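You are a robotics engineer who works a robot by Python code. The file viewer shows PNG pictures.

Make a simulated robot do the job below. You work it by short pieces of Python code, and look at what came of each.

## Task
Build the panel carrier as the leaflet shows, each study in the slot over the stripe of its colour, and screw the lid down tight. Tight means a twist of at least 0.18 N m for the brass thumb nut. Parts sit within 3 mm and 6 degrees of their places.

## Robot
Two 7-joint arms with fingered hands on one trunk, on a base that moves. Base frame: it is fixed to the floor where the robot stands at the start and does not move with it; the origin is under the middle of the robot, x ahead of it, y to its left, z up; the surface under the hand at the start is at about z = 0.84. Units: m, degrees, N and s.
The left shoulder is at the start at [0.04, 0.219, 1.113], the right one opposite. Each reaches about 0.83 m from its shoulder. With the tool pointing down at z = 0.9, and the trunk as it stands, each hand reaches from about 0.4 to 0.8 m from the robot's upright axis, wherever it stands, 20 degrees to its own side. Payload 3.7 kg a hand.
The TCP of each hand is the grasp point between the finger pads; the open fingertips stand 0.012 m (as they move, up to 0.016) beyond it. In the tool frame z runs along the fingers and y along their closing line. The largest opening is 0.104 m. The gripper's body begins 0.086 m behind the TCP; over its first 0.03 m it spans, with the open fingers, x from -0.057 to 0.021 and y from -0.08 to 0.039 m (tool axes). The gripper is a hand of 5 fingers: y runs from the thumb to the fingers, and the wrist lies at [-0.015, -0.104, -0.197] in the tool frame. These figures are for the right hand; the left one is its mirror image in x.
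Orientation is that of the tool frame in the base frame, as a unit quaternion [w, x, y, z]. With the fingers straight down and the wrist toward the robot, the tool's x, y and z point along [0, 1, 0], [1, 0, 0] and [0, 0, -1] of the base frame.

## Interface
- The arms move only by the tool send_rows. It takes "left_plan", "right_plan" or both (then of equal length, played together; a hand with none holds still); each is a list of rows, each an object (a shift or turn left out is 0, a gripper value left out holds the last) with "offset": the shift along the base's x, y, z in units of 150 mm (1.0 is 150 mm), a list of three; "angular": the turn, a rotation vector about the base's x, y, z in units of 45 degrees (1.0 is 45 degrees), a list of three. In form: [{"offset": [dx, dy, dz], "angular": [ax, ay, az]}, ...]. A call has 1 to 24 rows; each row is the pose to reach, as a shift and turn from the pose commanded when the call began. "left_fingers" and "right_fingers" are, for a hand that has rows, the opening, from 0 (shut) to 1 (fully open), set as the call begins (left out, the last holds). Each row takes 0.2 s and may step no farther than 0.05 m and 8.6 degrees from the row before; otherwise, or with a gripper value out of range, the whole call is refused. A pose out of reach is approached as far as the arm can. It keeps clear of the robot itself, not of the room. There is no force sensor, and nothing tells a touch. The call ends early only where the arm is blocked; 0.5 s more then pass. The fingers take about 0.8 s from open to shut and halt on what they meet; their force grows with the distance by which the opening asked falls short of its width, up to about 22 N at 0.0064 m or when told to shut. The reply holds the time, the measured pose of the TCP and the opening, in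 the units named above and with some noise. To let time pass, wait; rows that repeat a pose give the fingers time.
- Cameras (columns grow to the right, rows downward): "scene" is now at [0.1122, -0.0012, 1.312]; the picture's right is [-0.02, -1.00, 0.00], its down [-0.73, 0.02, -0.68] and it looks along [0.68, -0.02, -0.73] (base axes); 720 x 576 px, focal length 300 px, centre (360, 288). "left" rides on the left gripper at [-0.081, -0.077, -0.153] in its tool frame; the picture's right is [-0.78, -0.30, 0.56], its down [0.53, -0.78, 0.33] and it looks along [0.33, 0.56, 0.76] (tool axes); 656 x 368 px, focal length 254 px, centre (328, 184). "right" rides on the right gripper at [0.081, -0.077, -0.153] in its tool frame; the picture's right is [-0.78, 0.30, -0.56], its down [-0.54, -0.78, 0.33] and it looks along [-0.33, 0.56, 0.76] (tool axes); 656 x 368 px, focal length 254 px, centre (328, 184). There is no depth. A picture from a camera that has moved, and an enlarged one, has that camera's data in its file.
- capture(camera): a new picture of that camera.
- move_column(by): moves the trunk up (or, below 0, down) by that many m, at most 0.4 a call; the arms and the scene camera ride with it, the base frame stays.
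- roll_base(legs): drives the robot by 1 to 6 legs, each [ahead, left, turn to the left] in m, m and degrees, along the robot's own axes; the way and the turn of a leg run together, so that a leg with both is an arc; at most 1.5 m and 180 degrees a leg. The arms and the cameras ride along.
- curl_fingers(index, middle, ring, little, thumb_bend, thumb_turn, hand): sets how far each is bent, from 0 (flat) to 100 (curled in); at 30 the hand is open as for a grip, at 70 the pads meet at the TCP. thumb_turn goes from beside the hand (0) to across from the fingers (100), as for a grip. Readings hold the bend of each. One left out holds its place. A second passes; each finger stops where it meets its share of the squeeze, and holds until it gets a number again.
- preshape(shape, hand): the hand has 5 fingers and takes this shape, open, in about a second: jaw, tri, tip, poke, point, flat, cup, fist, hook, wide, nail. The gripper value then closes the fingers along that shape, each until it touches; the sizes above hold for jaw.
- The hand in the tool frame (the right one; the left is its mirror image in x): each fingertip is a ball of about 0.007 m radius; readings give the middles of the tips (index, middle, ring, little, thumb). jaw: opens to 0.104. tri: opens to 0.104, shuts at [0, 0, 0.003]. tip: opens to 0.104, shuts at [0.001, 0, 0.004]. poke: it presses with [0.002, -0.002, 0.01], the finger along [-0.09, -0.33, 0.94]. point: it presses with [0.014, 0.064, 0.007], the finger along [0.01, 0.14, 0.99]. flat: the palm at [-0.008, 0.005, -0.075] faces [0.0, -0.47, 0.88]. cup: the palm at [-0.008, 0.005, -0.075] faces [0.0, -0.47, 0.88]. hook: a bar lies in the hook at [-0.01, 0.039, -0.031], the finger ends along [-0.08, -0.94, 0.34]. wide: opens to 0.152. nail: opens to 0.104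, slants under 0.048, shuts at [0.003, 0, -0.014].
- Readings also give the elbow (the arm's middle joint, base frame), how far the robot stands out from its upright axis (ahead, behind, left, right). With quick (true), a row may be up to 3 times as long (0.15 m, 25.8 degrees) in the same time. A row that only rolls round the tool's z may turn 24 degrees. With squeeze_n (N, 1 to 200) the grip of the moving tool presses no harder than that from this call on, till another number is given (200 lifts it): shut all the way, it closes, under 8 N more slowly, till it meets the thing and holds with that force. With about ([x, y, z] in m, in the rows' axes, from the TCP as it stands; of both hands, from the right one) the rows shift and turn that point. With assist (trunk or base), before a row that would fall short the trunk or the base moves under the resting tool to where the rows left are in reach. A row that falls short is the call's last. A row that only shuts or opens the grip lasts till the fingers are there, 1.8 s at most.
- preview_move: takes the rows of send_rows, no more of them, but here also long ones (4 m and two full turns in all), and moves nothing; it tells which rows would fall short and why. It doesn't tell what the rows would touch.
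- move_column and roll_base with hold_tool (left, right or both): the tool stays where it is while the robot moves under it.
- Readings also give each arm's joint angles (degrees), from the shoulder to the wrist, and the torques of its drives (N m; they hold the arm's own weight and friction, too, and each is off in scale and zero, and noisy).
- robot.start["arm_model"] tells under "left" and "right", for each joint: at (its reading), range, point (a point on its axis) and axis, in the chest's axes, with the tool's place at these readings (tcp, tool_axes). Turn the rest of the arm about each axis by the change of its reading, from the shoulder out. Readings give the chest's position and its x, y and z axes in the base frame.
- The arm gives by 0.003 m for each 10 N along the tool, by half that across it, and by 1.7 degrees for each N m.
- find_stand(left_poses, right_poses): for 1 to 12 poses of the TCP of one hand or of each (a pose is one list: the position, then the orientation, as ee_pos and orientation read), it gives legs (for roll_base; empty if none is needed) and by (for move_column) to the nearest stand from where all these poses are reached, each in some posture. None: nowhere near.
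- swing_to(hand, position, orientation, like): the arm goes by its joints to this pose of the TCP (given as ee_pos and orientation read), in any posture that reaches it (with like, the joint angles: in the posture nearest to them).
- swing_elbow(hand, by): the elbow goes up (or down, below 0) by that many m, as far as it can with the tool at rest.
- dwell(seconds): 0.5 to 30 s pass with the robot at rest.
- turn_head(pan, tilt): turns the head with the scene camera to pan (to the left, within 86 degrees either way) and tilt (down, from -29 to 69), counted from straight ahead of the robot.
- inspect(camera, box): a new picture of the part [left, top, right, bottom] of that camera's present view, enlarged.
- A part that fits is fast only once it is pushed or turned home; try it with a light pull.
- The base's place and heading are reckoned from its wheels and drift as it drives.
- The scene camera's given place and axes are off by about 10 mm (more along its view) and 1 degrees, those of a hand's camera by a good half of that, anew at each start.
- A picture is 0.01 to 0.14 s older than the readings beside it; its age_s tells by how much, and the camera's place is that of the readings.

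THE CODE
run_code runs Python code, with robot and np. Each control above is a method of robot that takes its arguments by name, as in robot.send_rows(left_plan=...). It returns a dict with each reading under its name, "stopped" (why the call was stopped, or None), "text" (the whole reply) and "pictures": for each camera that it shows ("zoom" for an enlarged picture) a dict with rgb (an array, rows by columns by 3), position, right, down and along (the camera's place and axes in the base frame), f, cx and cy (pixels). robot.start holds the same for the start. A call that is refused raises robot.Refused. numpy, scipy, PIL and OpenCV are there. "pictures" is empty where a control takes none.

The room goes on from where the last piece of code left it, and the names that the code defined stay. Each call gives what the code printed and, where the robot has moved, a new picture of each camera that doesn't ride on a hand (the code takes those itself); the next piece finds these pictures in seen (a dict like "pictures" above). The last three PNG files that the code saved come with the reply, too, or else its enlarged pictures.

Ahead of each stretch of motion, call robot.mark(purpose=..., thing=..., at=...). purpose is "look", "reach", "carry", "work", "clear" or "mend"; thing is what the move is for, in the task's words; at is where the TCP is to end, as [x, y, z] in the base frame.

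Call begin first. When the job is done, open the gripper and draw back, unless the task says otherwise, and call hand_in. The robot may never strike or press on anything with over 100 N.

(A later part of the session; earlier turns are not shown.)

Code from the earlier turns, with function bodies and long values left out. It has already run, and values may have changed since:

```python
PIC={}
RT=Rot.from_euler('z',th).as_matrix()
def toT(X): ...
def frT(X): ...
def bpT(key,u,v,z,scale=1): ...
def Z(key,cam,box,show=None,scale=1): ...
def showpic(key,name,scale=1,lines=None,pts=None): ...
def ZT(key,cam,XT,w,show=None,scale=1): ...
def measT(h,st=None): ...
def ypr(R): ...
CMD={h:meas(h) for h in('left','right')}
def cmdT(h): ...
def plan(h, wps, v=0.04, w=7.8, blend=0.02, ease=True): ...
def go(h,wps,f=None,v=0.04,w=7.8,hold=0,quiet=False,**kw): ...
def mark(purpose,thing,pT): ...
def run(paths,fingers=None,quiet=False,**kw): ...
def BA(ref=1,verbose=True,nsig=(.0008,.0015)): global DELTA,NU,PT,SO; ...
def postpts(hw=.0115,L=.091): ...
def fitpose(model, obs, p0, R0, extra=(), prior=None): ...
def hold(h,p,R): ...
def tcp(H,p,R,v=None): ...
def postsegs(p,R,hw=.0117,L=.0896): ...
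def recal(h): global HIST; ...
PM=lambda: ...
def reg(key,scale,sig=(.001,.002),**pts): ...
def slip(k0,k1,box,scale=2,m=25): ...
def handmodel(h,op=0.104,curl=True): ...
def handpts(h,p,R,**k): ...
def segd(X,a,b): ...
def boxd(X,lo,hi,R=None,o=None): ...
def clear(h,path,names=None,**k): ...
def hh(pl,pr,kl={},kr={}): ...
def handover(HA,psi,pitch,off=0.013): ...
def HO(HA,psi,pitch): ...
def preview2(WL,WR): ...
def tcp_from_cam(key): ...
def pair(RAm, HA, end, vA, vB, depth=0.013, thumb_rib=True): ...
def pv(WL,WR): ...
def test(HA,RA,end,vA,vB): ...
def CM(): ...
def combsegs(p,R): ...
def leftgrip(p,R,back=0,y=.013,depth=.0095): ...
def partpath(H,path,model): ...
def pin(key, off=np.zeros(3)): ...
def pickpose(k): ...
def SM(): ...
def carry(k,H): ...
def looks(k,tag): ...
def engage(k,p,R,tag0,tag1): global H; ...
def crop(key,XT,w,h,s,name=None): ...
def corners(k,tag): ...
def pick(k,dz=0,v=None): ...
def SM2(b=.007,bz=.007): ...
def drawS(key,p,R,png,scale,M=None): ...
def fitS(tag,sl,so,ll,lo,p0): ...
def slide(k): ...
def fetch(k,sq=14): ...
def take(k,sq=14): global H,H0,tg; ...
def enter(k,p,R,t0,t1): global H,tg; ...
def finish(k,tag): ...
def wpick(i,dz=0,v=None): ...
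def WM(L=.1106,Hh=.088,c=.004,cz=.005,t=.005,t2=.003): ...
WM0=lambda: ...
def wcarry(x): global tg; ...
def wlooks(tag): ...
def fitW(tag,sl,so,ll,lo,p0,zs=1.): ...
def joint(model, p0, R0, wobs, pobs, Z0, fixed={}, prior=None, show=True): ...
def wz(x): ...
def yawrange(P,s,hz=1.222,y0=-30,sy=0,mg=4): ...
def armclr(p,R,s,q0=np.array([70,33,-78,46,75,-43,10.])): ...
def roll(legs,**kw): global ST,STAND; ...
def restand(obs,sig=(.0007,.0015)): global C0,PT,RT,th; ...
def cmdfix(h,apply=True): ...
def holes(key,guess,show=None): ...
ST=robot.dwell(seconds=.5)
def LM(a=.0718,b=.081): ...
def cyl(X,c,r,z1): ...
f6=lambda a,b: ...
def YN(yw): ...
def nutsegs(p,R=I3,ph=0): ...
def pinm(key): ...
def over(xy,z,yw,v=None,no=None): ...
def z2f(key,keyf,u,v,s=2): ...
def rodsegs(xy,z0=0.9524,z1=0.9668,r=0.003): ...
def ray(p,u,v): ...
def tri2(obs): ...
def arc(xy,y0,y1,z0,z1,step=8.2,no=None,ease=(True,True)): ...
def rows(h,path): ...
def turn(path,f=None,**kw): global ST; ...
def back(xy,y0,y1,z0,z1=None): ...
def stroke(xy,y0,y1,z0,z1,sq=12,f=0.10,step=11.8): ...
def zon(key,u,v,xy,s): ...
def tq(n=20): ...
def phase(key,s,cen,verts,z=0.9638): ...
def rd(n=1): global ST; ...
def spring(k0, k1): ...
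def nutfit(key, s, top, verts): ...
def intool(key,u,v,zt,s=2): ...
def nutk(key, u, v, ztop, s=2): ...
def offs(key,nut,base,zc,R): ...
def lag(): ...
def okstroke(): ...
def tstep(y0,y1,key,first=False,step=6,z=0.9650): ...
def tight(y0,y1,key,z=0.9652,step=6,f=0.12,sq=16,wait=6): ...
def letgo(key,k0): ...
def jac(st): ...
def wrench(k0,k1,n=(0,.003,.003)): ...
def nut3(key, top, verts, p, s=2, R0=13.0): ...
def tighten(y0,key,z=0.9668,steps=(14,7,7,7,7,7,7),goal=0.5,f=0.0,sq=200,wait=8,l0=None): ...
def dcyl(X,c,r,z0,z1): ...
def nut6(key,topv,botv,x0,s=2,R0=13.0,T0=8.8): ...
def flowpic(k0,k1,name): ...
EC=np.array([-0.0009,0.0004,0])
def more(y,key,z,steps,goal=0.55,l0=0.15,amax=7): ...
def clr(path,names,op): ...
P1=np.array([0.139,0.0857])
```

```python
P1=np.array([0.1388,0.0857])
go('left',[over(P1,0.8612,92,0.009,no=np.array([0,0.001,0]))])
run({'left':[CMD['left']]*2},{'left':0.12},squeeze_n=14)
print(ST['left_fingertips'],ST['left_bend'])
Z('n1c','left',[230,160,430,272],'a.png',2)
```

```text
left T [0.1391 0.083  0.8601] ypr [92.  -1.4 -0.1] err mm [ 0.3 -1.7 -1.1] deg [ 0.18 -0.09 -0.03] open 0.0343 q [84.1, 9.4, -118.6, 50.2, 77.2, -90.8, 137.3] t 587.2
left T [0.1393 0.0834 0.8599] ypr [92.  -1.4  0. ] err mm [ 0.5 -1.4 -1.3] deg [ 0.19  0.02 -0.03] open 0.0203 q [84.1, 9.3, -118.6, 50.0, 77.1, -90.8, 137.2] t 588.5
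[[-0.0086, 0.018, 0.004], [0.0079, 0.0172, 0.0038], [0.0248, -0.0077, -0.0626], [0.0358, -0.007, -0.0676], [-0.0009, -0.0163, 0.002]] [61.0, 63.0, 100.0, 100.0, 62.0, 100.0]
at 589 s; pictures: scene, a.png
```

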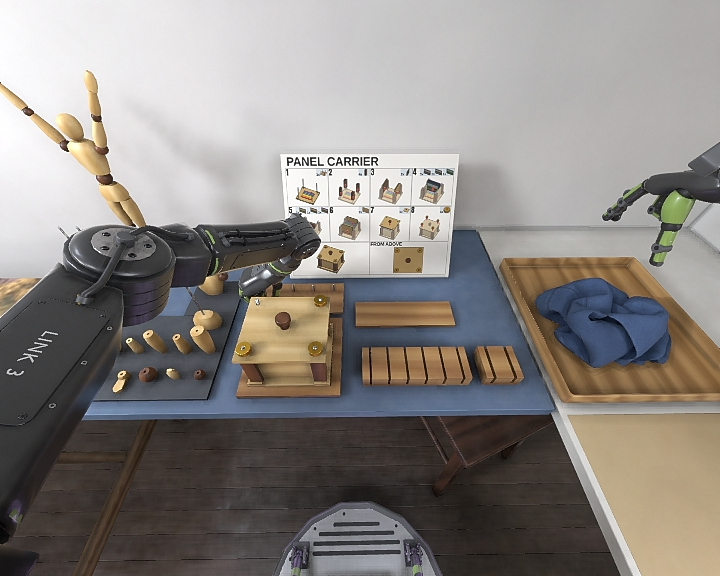

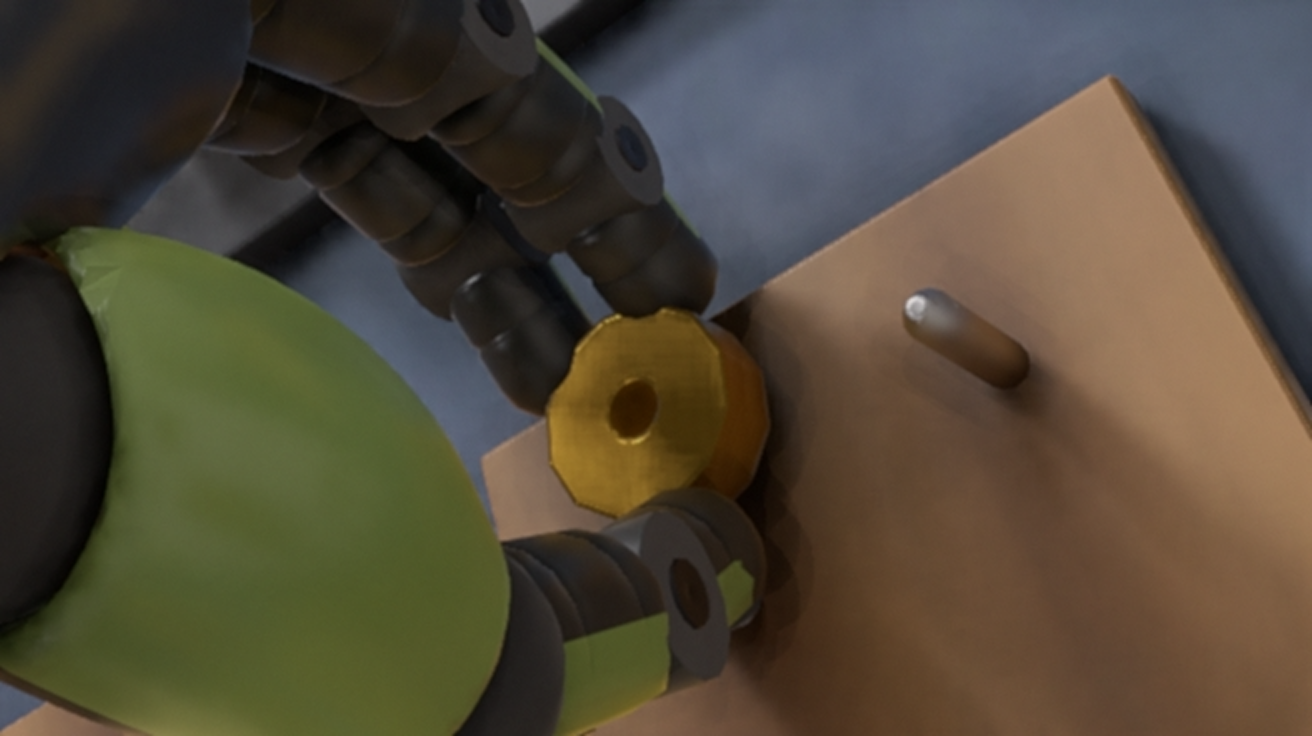

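```python
x_=nut3('n1c',None,[(660,308),(698,315),(720,352),(724,410),(615,517),(577,503),(551,465),(548,410),(575,352),(617,315)],0)
print(intool('n1c',633,410,x_[2]*1e-3))
RK=np.array([0.0518,0.0625])
NO=np.array([x_[0],x_[1],1.5])*1e-3
c0,_=cmdT('left')
W=[((c0[0],c0[1],0.875),YN(92),0.012),((P1[0]+.002,P1[1]-.009,0.90),YN(92),0.022),((P1[0]+.003,P1[1]-.035,0.95),YN(92),0.03),((P1[0]-.006,P1[1]-.035,0.995),YN(90),0.03),((0.085,0.056,1.005),YN(84),0.03),over(RK,0.993,80,0.018)]
path=plan('left',W); print(len(path),pv(W,None))
for p in path: print(toT(p[0]).round(3), ypr(RT.T@p[1]).round(0), clr([p],['box','mrod','tops','knob','leaf','mann','pegs','mnuts'],0.021))
for y in range(100,-181,-20):
    w=over(RK,0.966,y); print(y,clr([(frT(w[0]),RT@w[1])],['mrod','knob','leaf','mann','mnuts'],0.04))
```

```text
n1c tool xyz [0.97 4.46 4.75] phase 29.7 rms 0.54 cmd-ish z 0.8599 bend [61.0, 63.0, 100.0, 100.0, 62.0, 100.0]
[0.0015 0.0046 0.0047]
11 every row is in reach
[0.139 0.085 0.867] [92. -1.  0.] {'box': 16, 'mrod': 34, 'tops': 20, 'knob': 81, 'leaf': 76, 'mann': 26, 'pegs': 26, 'mnuts': 67}
[0.139 0.083 0.88 ] [92. -1.  0.] {'box': 17, 'mrod': 30, 'tops': 24, 'knob': 83, 'leaf': 82, 'mann': 27, 'pegs': 27, 'mnuts': 73}
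[0.141 0.077 0.9  ] [92. -1.  0.] {'box': 16, 'mrod': 27, 'tops': 29, 'knob': 85, 'leaf': 91, 'mann': 36, 'pegs': 35, 'mnuts': 81}
[0.141 0.064 0.925] [92. -1.  0.] {'box': 19, 'mrod': 29, 'tops': 25, 'knob': 92, 'leaf': 103, 'mann': 59, 'pegs': 52, 'mnuts': 92}
[0.142 0.051 0.949] [92. -1.  0.] {'box': 35, 'mrod': 35, 'tops': 30, 'knob': 94, 'leaf': 115, 'mann': 81, 'pegs': 75, 'mnuts': 95}
[0.136 0.051 0.977] [91. -1. -0.] {'box': 51, 'mrod': 34, 'tops': 47, 'knob': 96, 'leaf': 135, 'mann': 92, 'pegs': 103, 'mnuts': 99}
[0.123 0.052 0.997] [89. -1.  0.] {'box': 51, 'mrod': 47, 'tops': 49, 'knob': 97, 'leaf': 159, 'mann': 101, 'pegs': 125, 'mnuts': 101}
[0.096 0.055 1.003] [85. -1.  0.] {'box': 41, 'mrod': 68, 'tops': 32, 'knob': 84, 'leaf': 187, 'mann': 102, 'pegs': 141, 'mnuts': 92}
[0.076 0.057 1.002] [83. -1. -0.] {'box': 36, 'mrod': 84, 'tops': 23, 'knob': 66, 'leaf': 204, 'mann': 100, 'pegs': 150, 'mnuts': 87}
[0.06  0.057 0.996] [81. -1. -0.] {'box': 30, 'mrod': 96, 'tops': 15, 'knob': 51, 'leaf': 214, 'mann': 95, 'pegs': 155, 'mnuts': 83}
[0.052 0.058 0.993] [80. -1.  0.] {'box': 27, 'mrod': 102, 'tops': 13, 'knob': 44, 'leaf': 219, 'mann': 93, 'pegs': 157, 'mnuts': 78}
100 {'mrod': 111, 'knob': 43, 'leaf': 191, 'mann': 72, 'mnuts': 57}
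80 {'mrod': 100, 'knob': 30, 'leaf': 206, 'mann': 72, 'mnuts': 60}
60 {'mrod': 91, 'knob': 21, 'leaf': 199, 'mann': 71, 'mnuts': 68}
40 {'mrod': 88, 'knob': 20, 'leaf': 195, 'mann': 74, 'mnuts': 63}
20 {'mrod': 90, 'knob': 27, 'leaf': 193, 'mann': 79, 'mnuts': 54}
0 {'mrod': 90, 'knob': 39, 'leaf': 194, 'mann': 83, 'mnuts': 50}
-20 {'mrod': 85, 'knob': 54, 'leaf': 193, 'mann': 83, 'mnuts': 53}
-40 {'mrod': 81, 'knob': 57, 'leaf': 194, 'mann': 75, 'mnuts': 62}
-60 {'mrod': 83, 'knob': 48, 'leaf': 197, 'mann': 68, 'mnuts': 74}
-80 {'mrod': 88, 'knob': 39, 'leaf': 197, 'mann': 64, 'mnuts': 74}
-100 {'mrod': 80, 'knob': 32, 'leaf': 198, 'mann': 64, 'mnuts': 75}
-120 {'mrod': 74, 'knob': 31, 'leaf': 204, 'mann': 67, 'mnuts': 69}
-140 {'mrod': 67, 'knob': 32, 'leaf': 196, 'mann': 73, 'mnuts': 63}
-160 {'mrod': 67, 'knob': 32, 'leaf': 184, 'mann': 82, 'mnuts': 60}
-180 {'mrod': 73, 'knob': 36, 'leaf': 174, 'mann': 85, 'mnuts': 62}
at 589 s; pictures: scene
```

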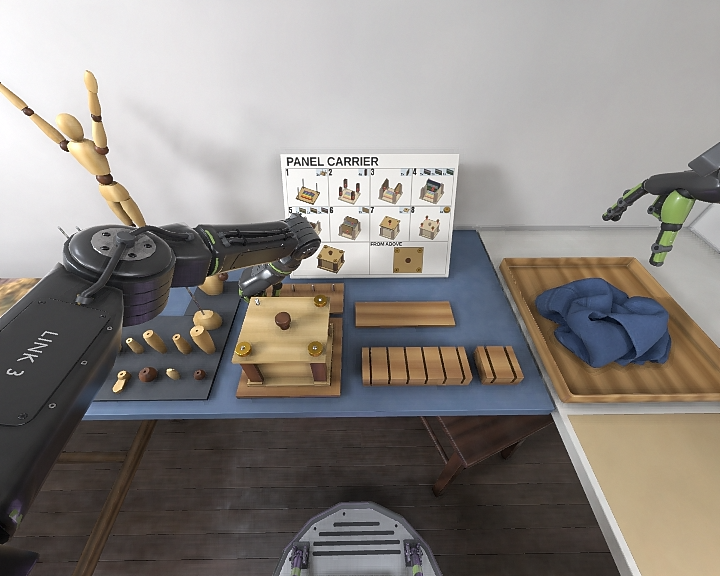

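```python
Z('n1z','left',[295,200,365,245],'a.png',2)
showpic('n1z','a.png',2)
print([k for k in PIC if k.endswith('z')][-12:])
```

```text
['q10z', 'q11z', 'q12z', 'q13z', 'q14z', 'q15z', 'q16z', 'q17z', 'q18z', 'q19z', 'q20z', 'n1z']
at 589 s; pictures: a.png
```

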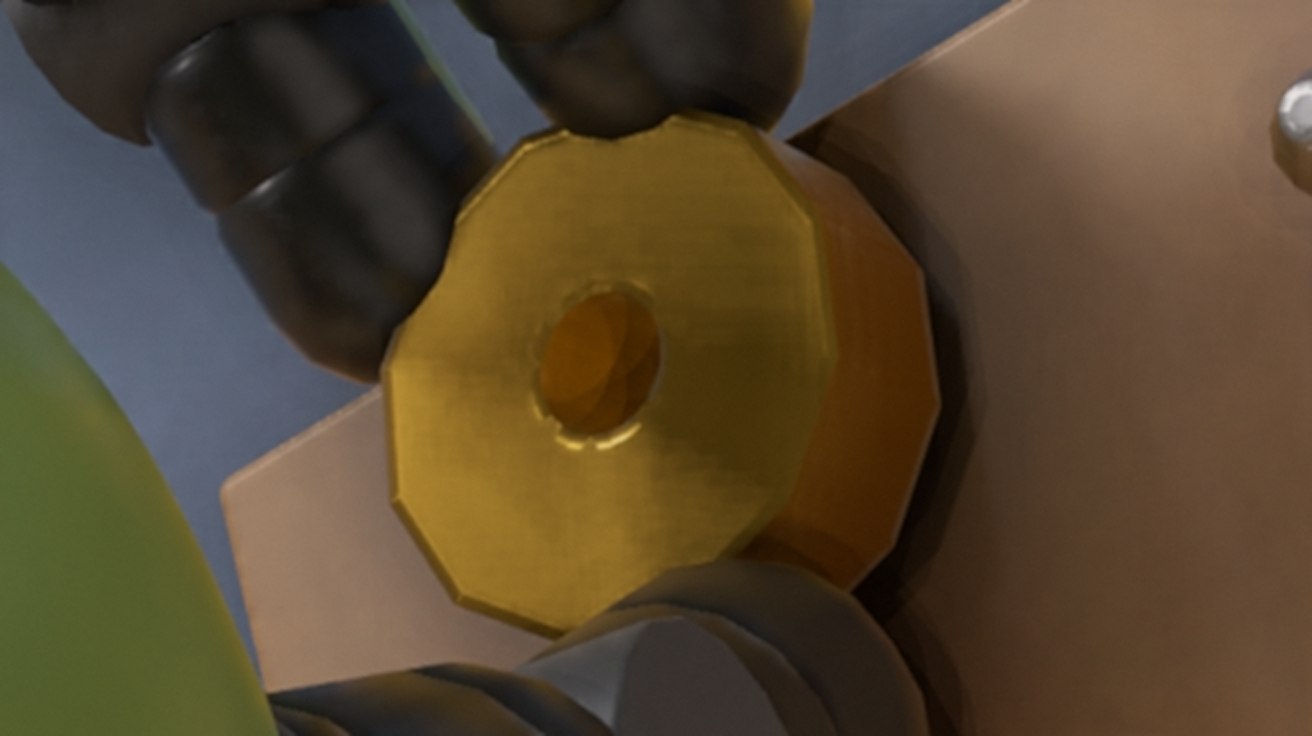

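```python
V=[(752,125),(818,220),(834,360),(789,497),(560,638),(455,600),(391,500),(382,365),(526,140)]
x_=nut3('n1z',None,V,0)
print(intool('n1z',600,362,x_[2]*1e-3))
```

```text
n1z tool xyz [-0.21  3.19  1.87] phase 2.1 rms 0.15 cmd-ish z 0.8599 bend [61.0, 63.0, 100.0, 100.0, 62.0, 100.0]
[-0.0002  0.0032  0.0019]
(key, topv, botv, x0, s=2, R0=13.0, T0=8.8)
at 589 s; pictures: none, as the robot has not moved
```

```python
x6=nut6('n1z',V,[(848,178),(922,268),(940,405),(893,545)],x_)
NO=np.array([-0.0006,0.0032,0.0015])
assert np.abs(x6[4:]).max()<4
mark('carry','brass thumb nut',over(RK,0.966,80)[0])
W[-1]=over(RK,0.993,80,0.018)
go('left',W)
print(ST['left_fingertips'])
Z('b1','left',[230,160,430,272],'a.png',2)
ZT('b1s','scene',(RK[0],RK[1],0.975),120,'b.png',1.5)
```

```text
n1z xyz [-0.69  2.73  1.04] phase 2.7 tilt about x,y [-1.2  0.3] rms px 2.3
left T [0.0498 0.0595 0.9918] ypr [80.2 -1.4 -0.2] err mm [-0.9  0.1 -1.2] deg [ 0.13 -0.21  0.2 ] open 0.0218 q [103.0, 23.5, -114.4, 94.3, 80.4, -102.9, 148.1] t 591.2
[[-0.0076, 0.0175, 0.0028], [0.0085, 0.0154, 0.0034], [0.0251, -0.004, -0.0663], [0.0376, -0.0044, -0.0704], [0.0004, -0.0165, 0.0016]]
at 591 s; pictures: scene, a.png, b.png
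```

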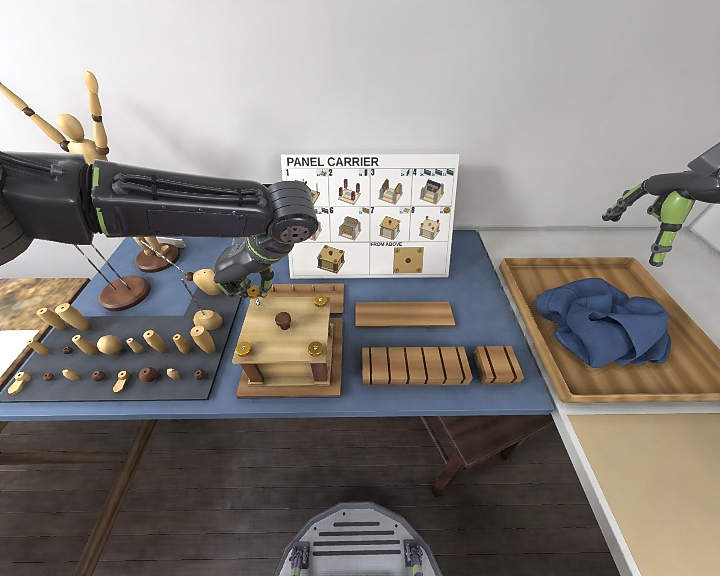

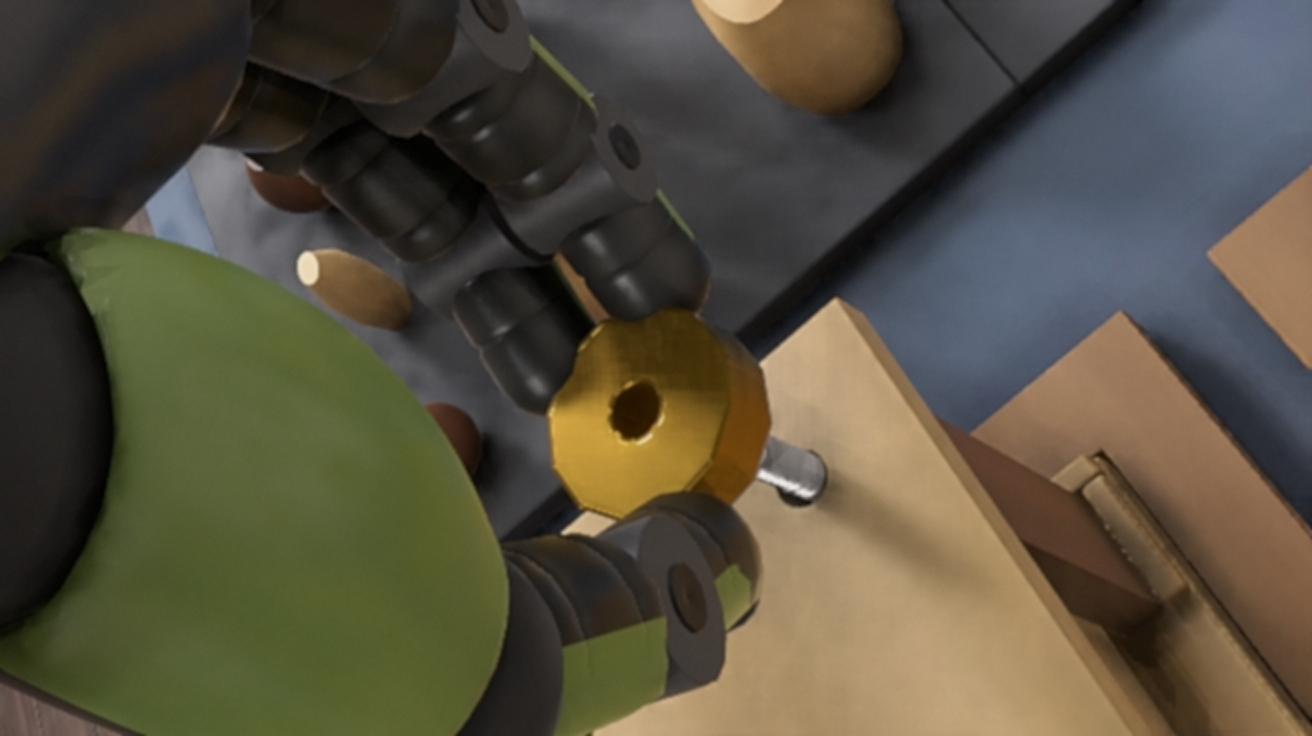

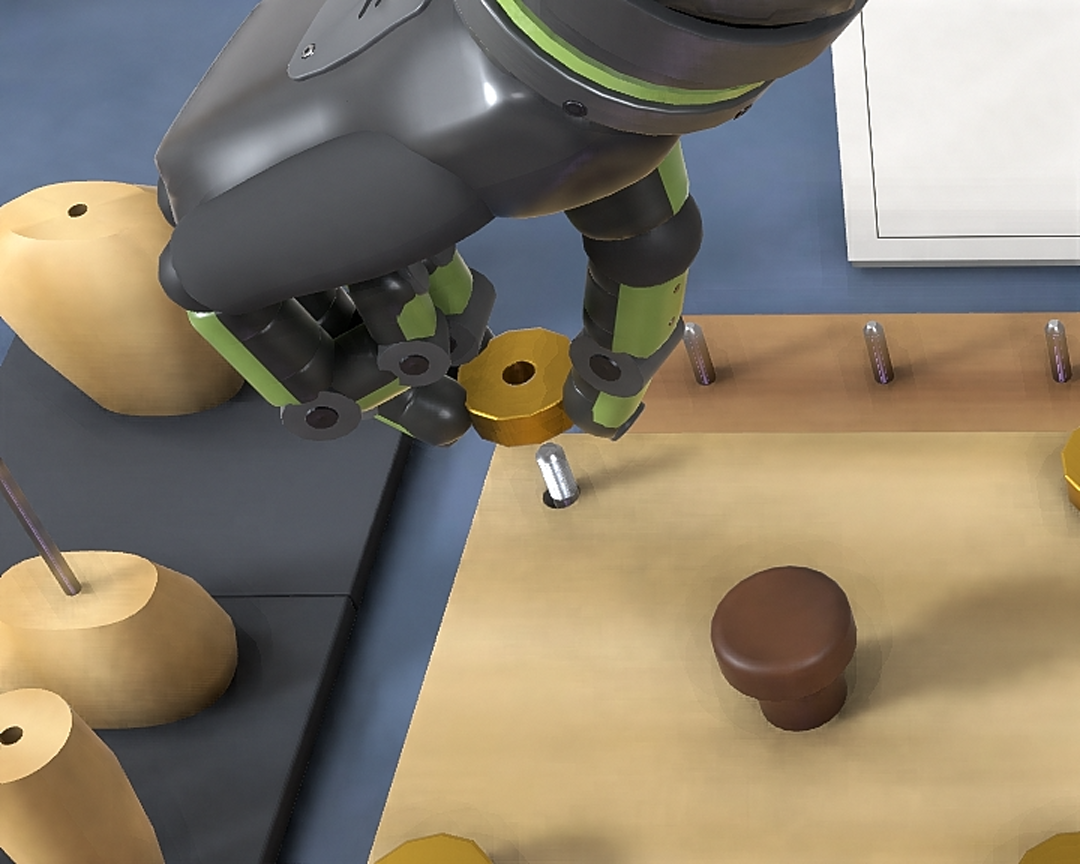

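```python
print(offs('b1',(636,410),(807,476),0.9918,YN(80)))
print(offs('b1',(636,410),(807,476),0.993,YN(80)))
for z in (0.9905,0.9915,0.9925): print(z,bpT('b1s',518,372,z,1.5))
print('tip',bpT('b1s',549,451,0.9665,1.5),'base',bpT('b1s',565,493,0.9524,1.5))
Z('b1z','left',[320,205,390,250],'a.png',2)
ZT('b1t','scene',(RK[0]+.002,RK[1],0.975),50,'b.png',1.5)
```

```text
(array([-1.03,  0.54, 38.25]), array([-0.72,  2.46,  1.2 ]))
(array([-0.64, -0.09, 39.45]), array([-0.72,  2.46,  1.2 ]))
0.9905 [0.055  0.0635 0.9905]
0.9915 [0.0541 0.063  0.9915]
0.9925 [0.0532 0.0625 0.9925]
tip [0.0533 0.0625 0.9665] base [0.053  0.0625 0.9524]
at 591 s; pictures: a.png, b.png
```

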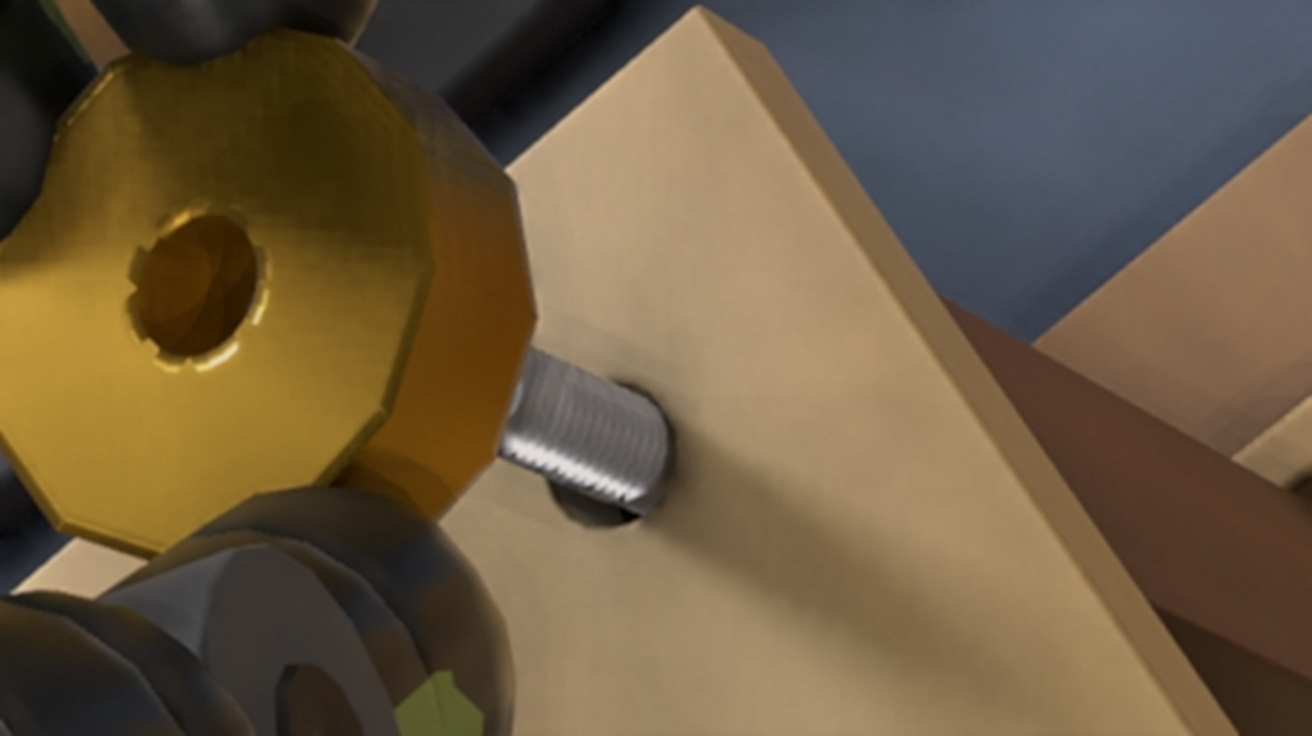

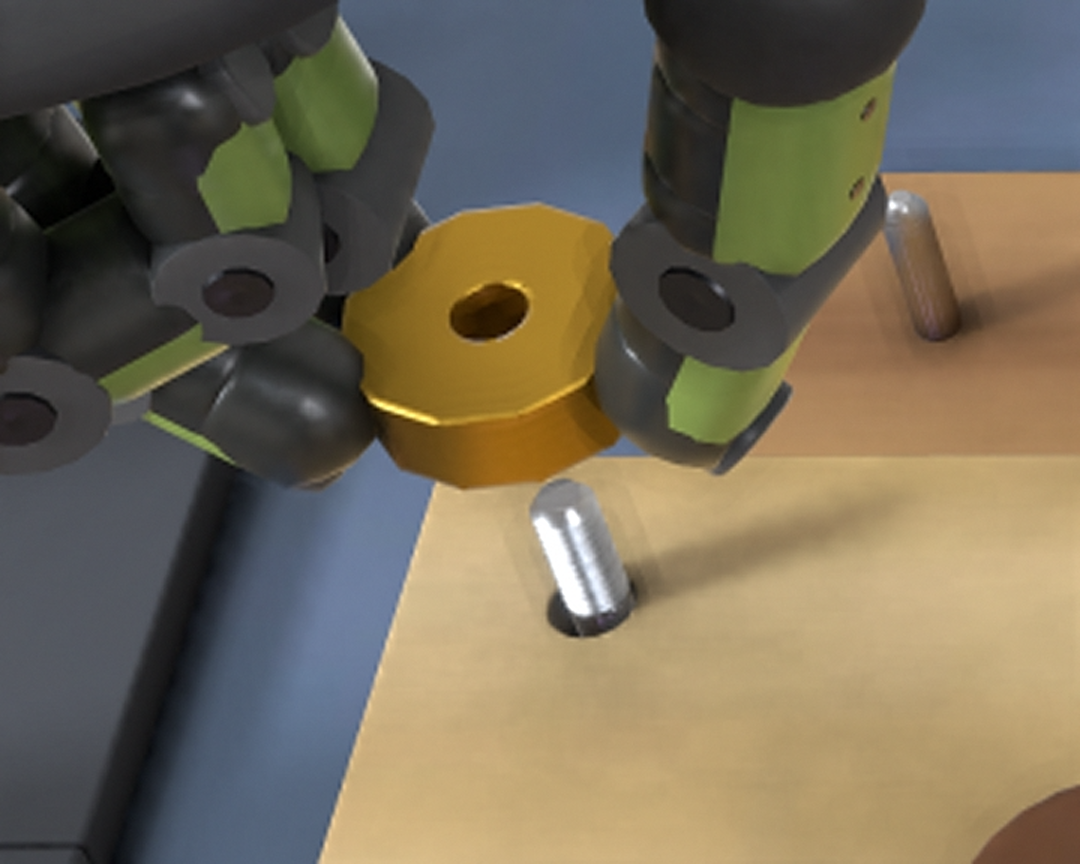

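```python
for zc in(0.9918,0.9925): print(offs('b1z',(197,286),(622,447),zc,YN(80)))
for z in (0.9905,0.9915,0.9925): print(z,bpT('b1t',490,312,z,1.5))
print('tip',bpT('b1t',562,497,0.9665,1.5),'base',bpT('b1t',598,598,0.9524,1.5))
print(cmdT('left')[0],measT('left')[0])
# two-camera triangulation of nut minus rod tip, unknown nut height
```

```text
(array([-1.06,  0.34, 38.25]), array([-0.68,  2.43,  1.2 ]))
(array([-0.83, -0.03, 38.95]), array([-0.68,  2.43,  1.2 ]))
0.9905 [0.0547 0.0631 0.9905]
0.9915 [0.0538 0.0627 0.9915]
0.9925 [0.0529 0.0622 0.9925]
tip [0.0536 0.0626 0.9665] base [0.0532 0.0627 0.9524]
[0.0506 0.0594 0.993 ] [0.0498 0.0595 0.9918]
at 591 s; pictures: none, as the robot has not moved
```

```python
NO=np.array([-0.0007,0.0025,0.0015]); RK=np.array([0.0521,0.0622])
go('left',[over(RK,0.981,80,0.007),over(RK,0.9735,80,0.003)])
print(ST['left_fingertips'],ST['left_joint torques'])
Z('b2z','left',[295,200,365,245],'a.png',2)
ZT('b2t','scene',(RK[0]+.002,RK[1],0.965),50,'b.png',1.5)
```

```text
left T [0.0513 0.0599 0.9726] ypr [80.3 -1.4  0.2] err mm [ 0.4  0.1 -0.9] deg [0.21 0.12 0.32] open 0.0218 q [100.7, 23.1, -115.1, 93.4, 78.8, -101.5, 148.5] t 592.6
[[-0.0076, 0.0175, 0.0028], [0.0085, 0.0154, 0.0034], [0.0251, -0.004, -0.0663], [0.0376, -0.0044, -0.0704], [0.0004, -0.0165, 0.0016]] [13.12, 0.52, 4.69, -1.18, -0.62, -0.85, 0.08]
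at 593 s; pictures: scene, a.png, b.png
```

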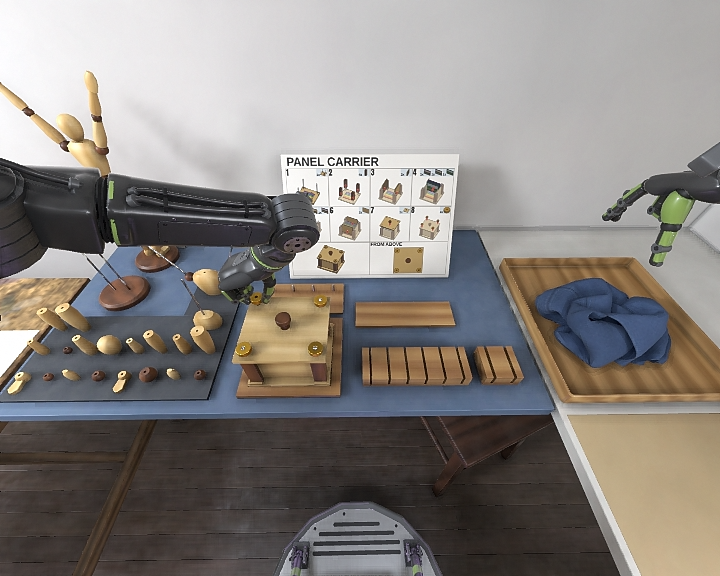

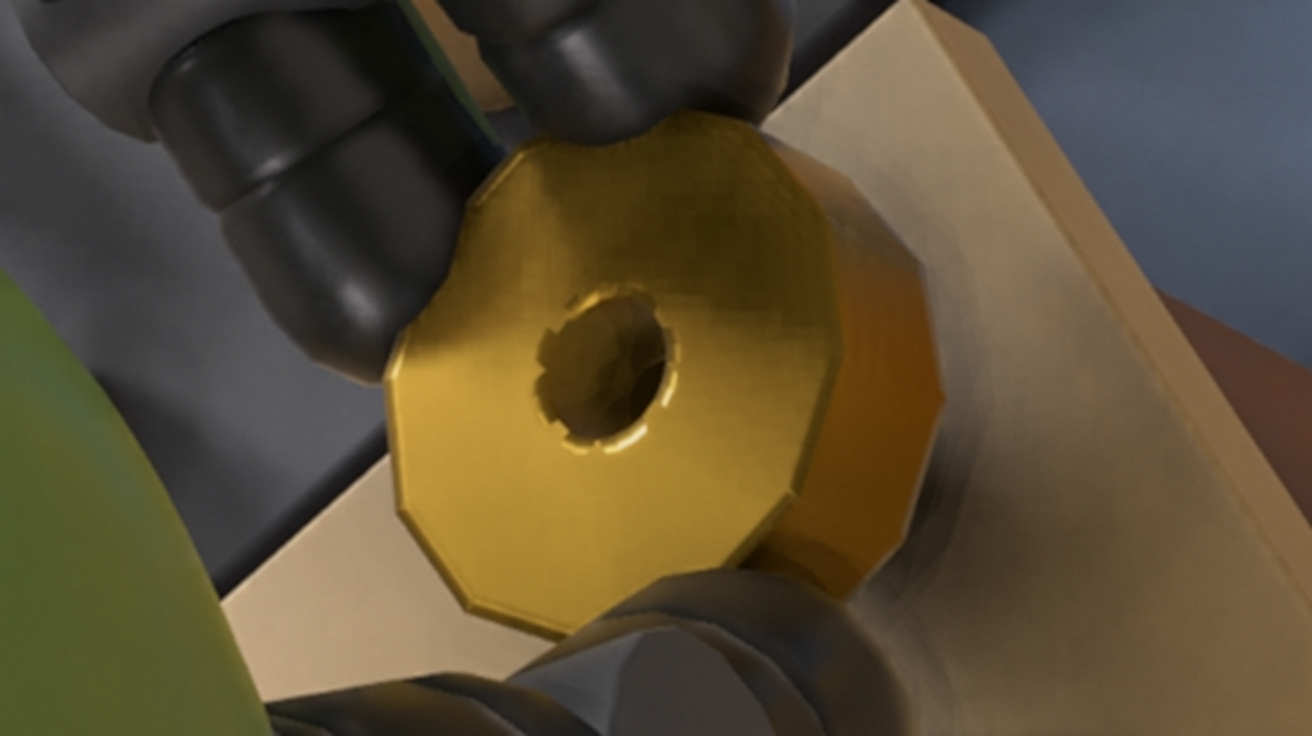

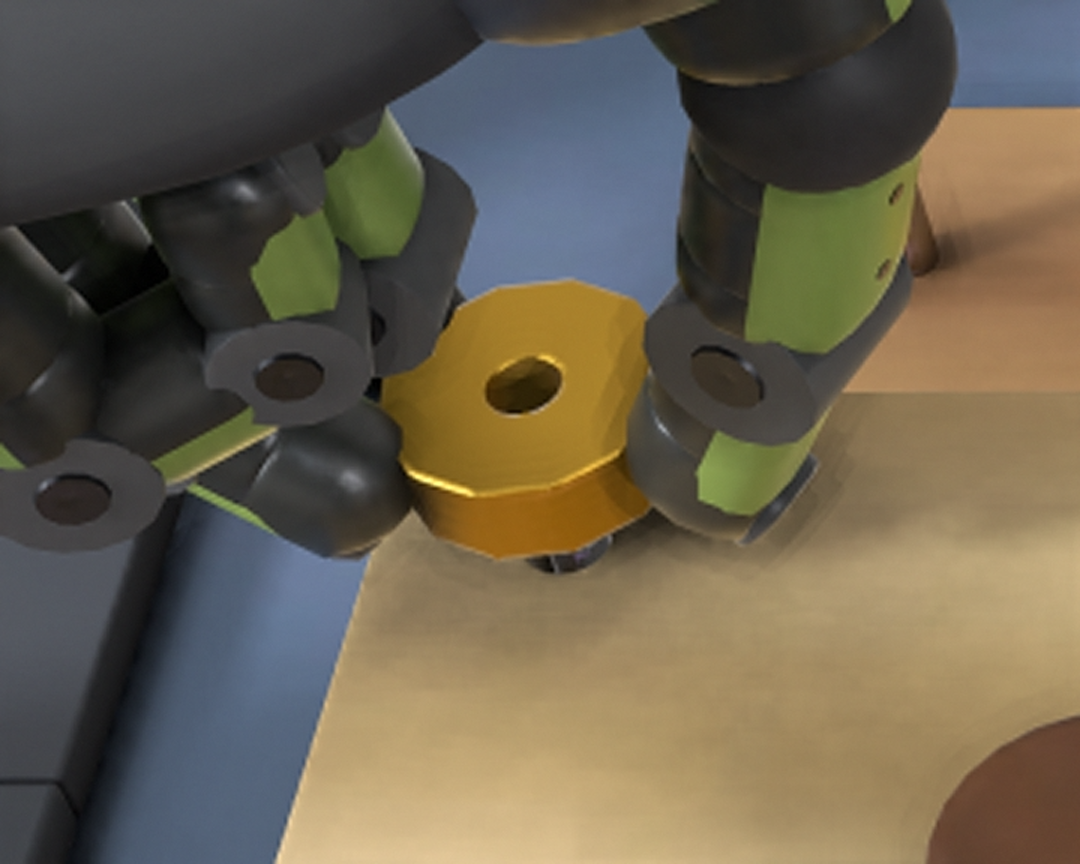

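```python
for z in (0.9715,0.9725): print(z,bpT('b2t',524,385,z,1.5))
RK=np.array([0.0517,0.0622])
go('left',[over(RK,0.966,80,0.003)])
print(ST['left_fingertips'],ST['left_joint torques'])
Z('b3z','left',[295,200,365,245],'a.png',2)
ZT('b3t','scene',(RK[0]+.002,RK[1],0.962),50,'b.png',1.5)
```

```text
0.9715 [0.0551 0.063  0.9715]
0.9725 [0.0542 0.0625 0.9725]
left T [0.0505 0.0609 0.9669] ypr [80.3 -1.5  0. ] err mm [-0.1  1.1  0.9] deg [ 0.3  -0.01  0.32] open 0.0214 q [100.1, 23.0, -115.3, 93.4, 78.3, -101.2, 148.9] t 593.9
[[-0.0081, 0.0183, 0.0041], [0.0076, 0.0163, 0.0028], [0.0251, -0.004, -0.0663], [0.0376, -0.0044, -0.0704], [0.0004, -0.0165, 0.0016]] [11.92, 0.76, 4.29, -0.97, -0.32, -0.42, 0.07]
at 594 s; pictures: scene, a.png, b.png
```

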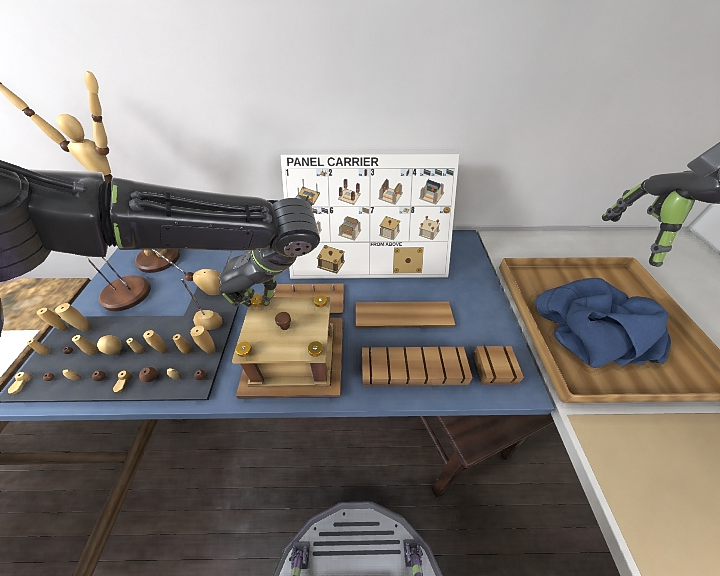

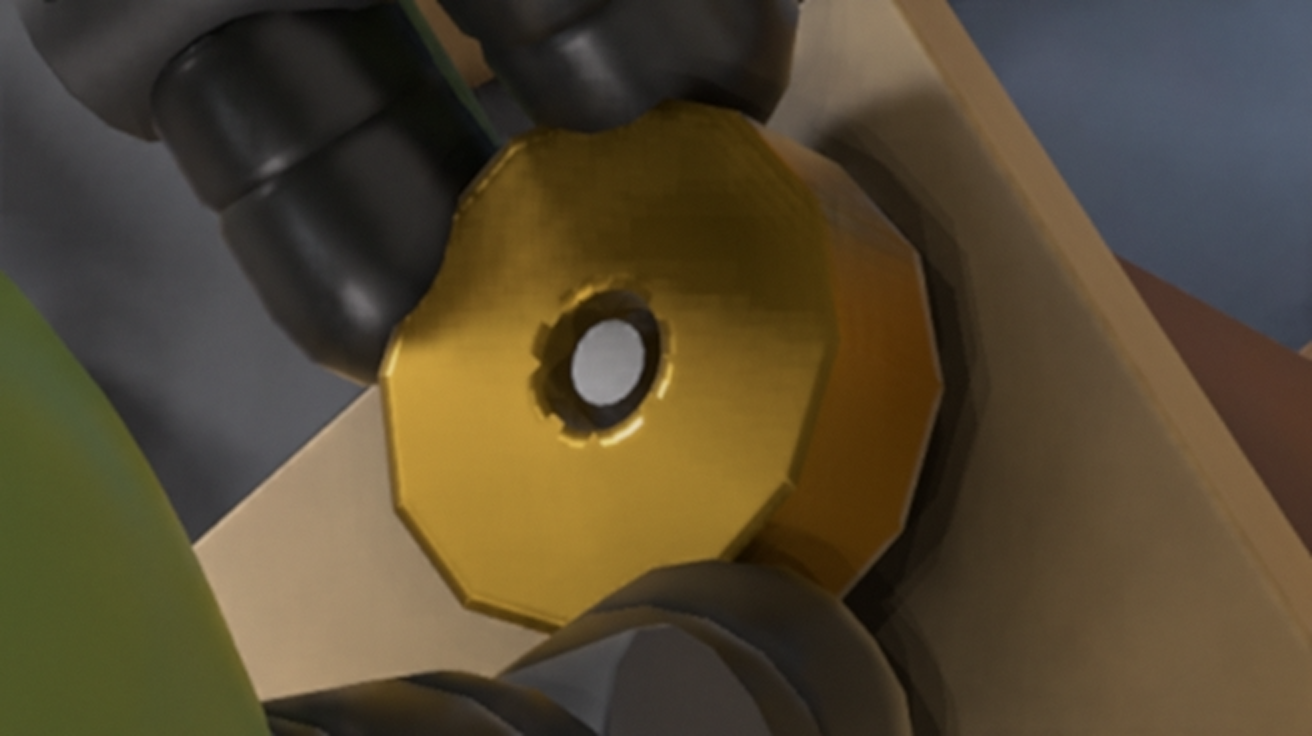

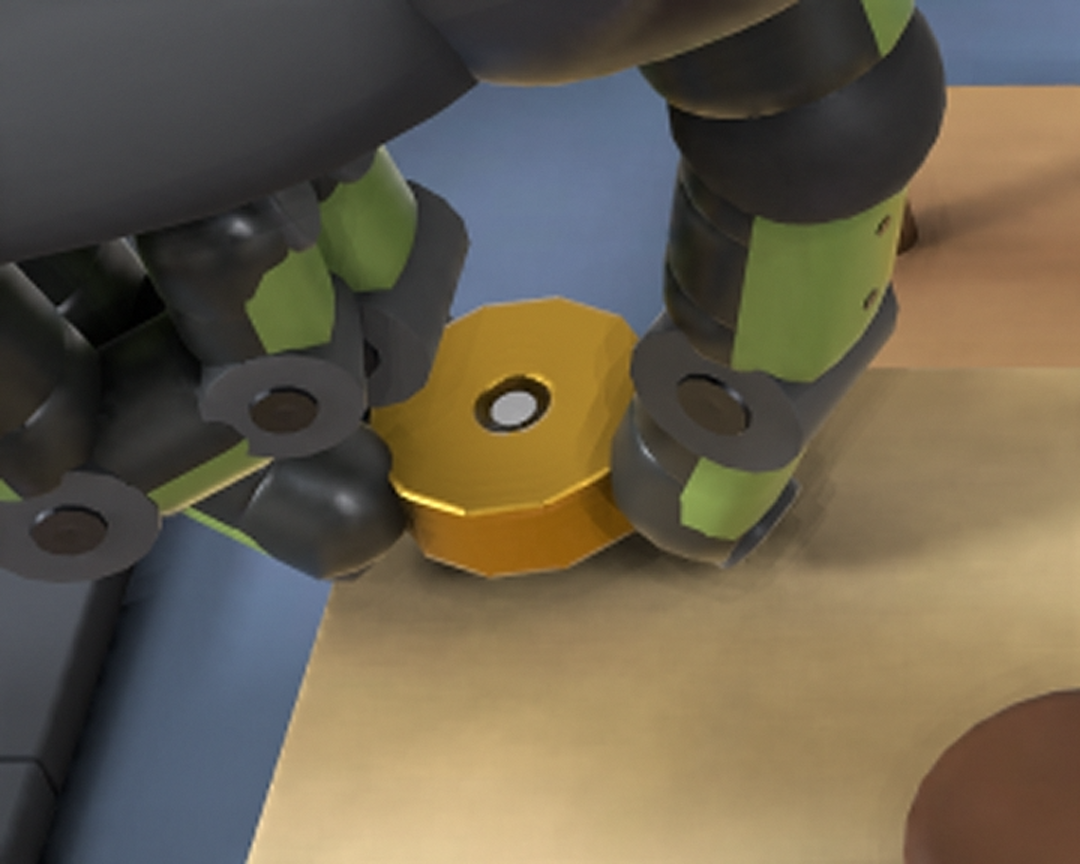

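```python
print(nutfit('b3z',2,(608,362),[(752,118),(818,212),(836,340),(792,485),(556,630),(466,604),(396,510),(381,372),(516,137)]))
RK=np.array([0.0516,0.0627]); NO=np.array([-0.0005,0.0026,0.0015])
P=arc(RK,80,-175,0.9662,0.966,step=11.5)
t=robot.preview_move(left_plan=rows('left',P))['text']; print(t[:300])
assert 'every row is in reach' in t
mark('work','brass thumb nut',over(RK,0.966,-175)[0])
turn(P,quick=True)
print(ST['left_fingertips'],ST['left_joint torques'],okstroke())
Z('b4z','left',[295,200,365,245],'a.png',2)
ZT('b4t','scene',(RK[0]+.002,RK[1],0.962),120,'b.png',1.5)
```

```text
out -0.56 mm phase 22.3 R 12.88 rms 0.32
every row is in reach
left fingertips at the last pose, as now bent (base frame): [[0.517, 0.311, 0.962], [0.524, 0.297, 0.963], [0.551, 0.288, 1.031], [0.556, 0.277, 1.035], [0.552, 0.316, 0.963]]
left T [0.0533 0.0606 0.966 ] ypr [-175.2   -1.3   -0.5] err mm [-1.  -1.8  0. ] deg [ 0.47  0.15 -0.17] open 0.0211 q [91.2, 18.5, -107.3, 48.1, 123.3, -110.6, -145.2] t 599.2
[[-0.0095, 0.0164, 0.004], [0.0085, 0.0145, 0.0029], [0.0251, -0.004, -0.0663], [0.0376, -0.0044, -0.0704], [0.0001, -0.0149, 0.0017]] [13.23, 1.66, 2.62, -1.54, -0.48, -1.13, 0.11] True
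at 599 s; pictures: scene, a.png, b.png
```

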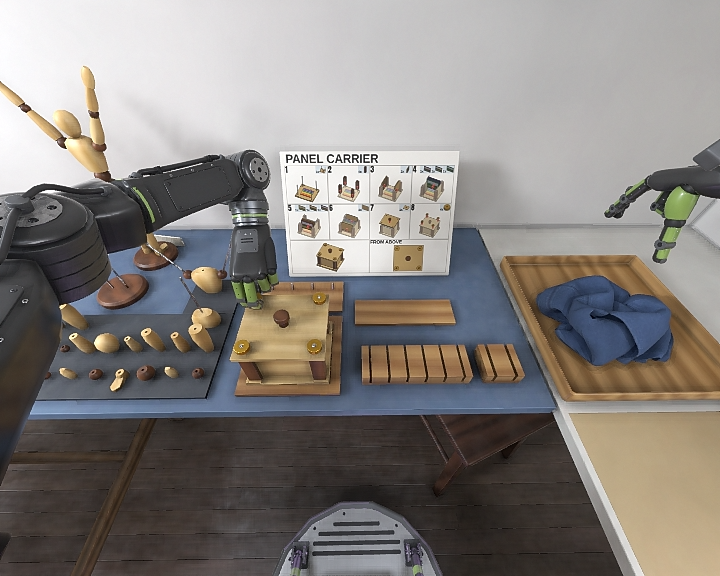

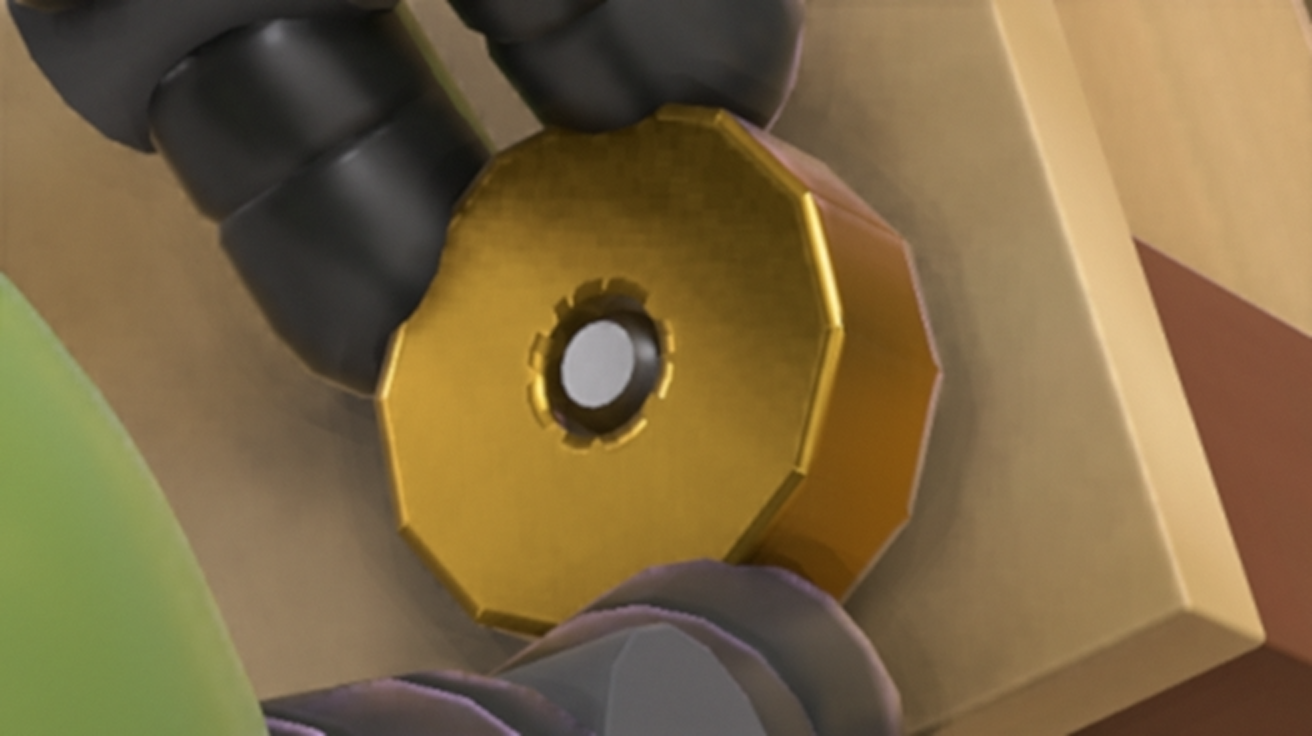

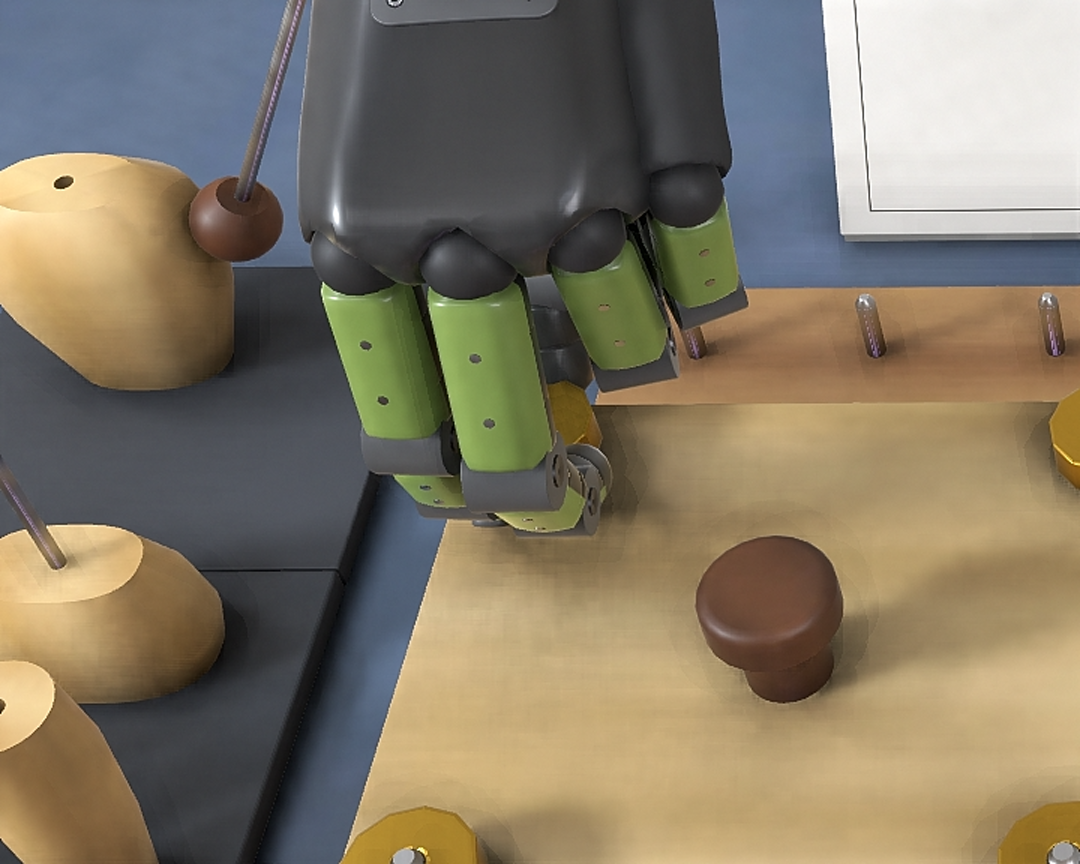

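```python
V=[(724,108),(812,192),(843,328),(806,476),(478,622),(402,530),(377,398),(497,152)]
print(nutfit('b4z',2,(597,363),V)); x_=nut3('b4z',None,V,0)
print('EC',EC)
for nm in ['FL','FR','BR']:
    pass
Z('b4s','scene',[200,280,380,424],'b.png',1.5)
```

```text
out 0.36 mm phase 12.2 R 13.02 rms 0.08
b4z tool xyz [-1.47  1.74 -0.56] phase 12.2 rms 0.07 cmd-ish z 0.966 bend [62.0, 64.0, 100.0, 100.0, 62.0, 100.0]
EC [-0.0009  0.0004  0.    ]
at 599 s; pictures: b.png
```

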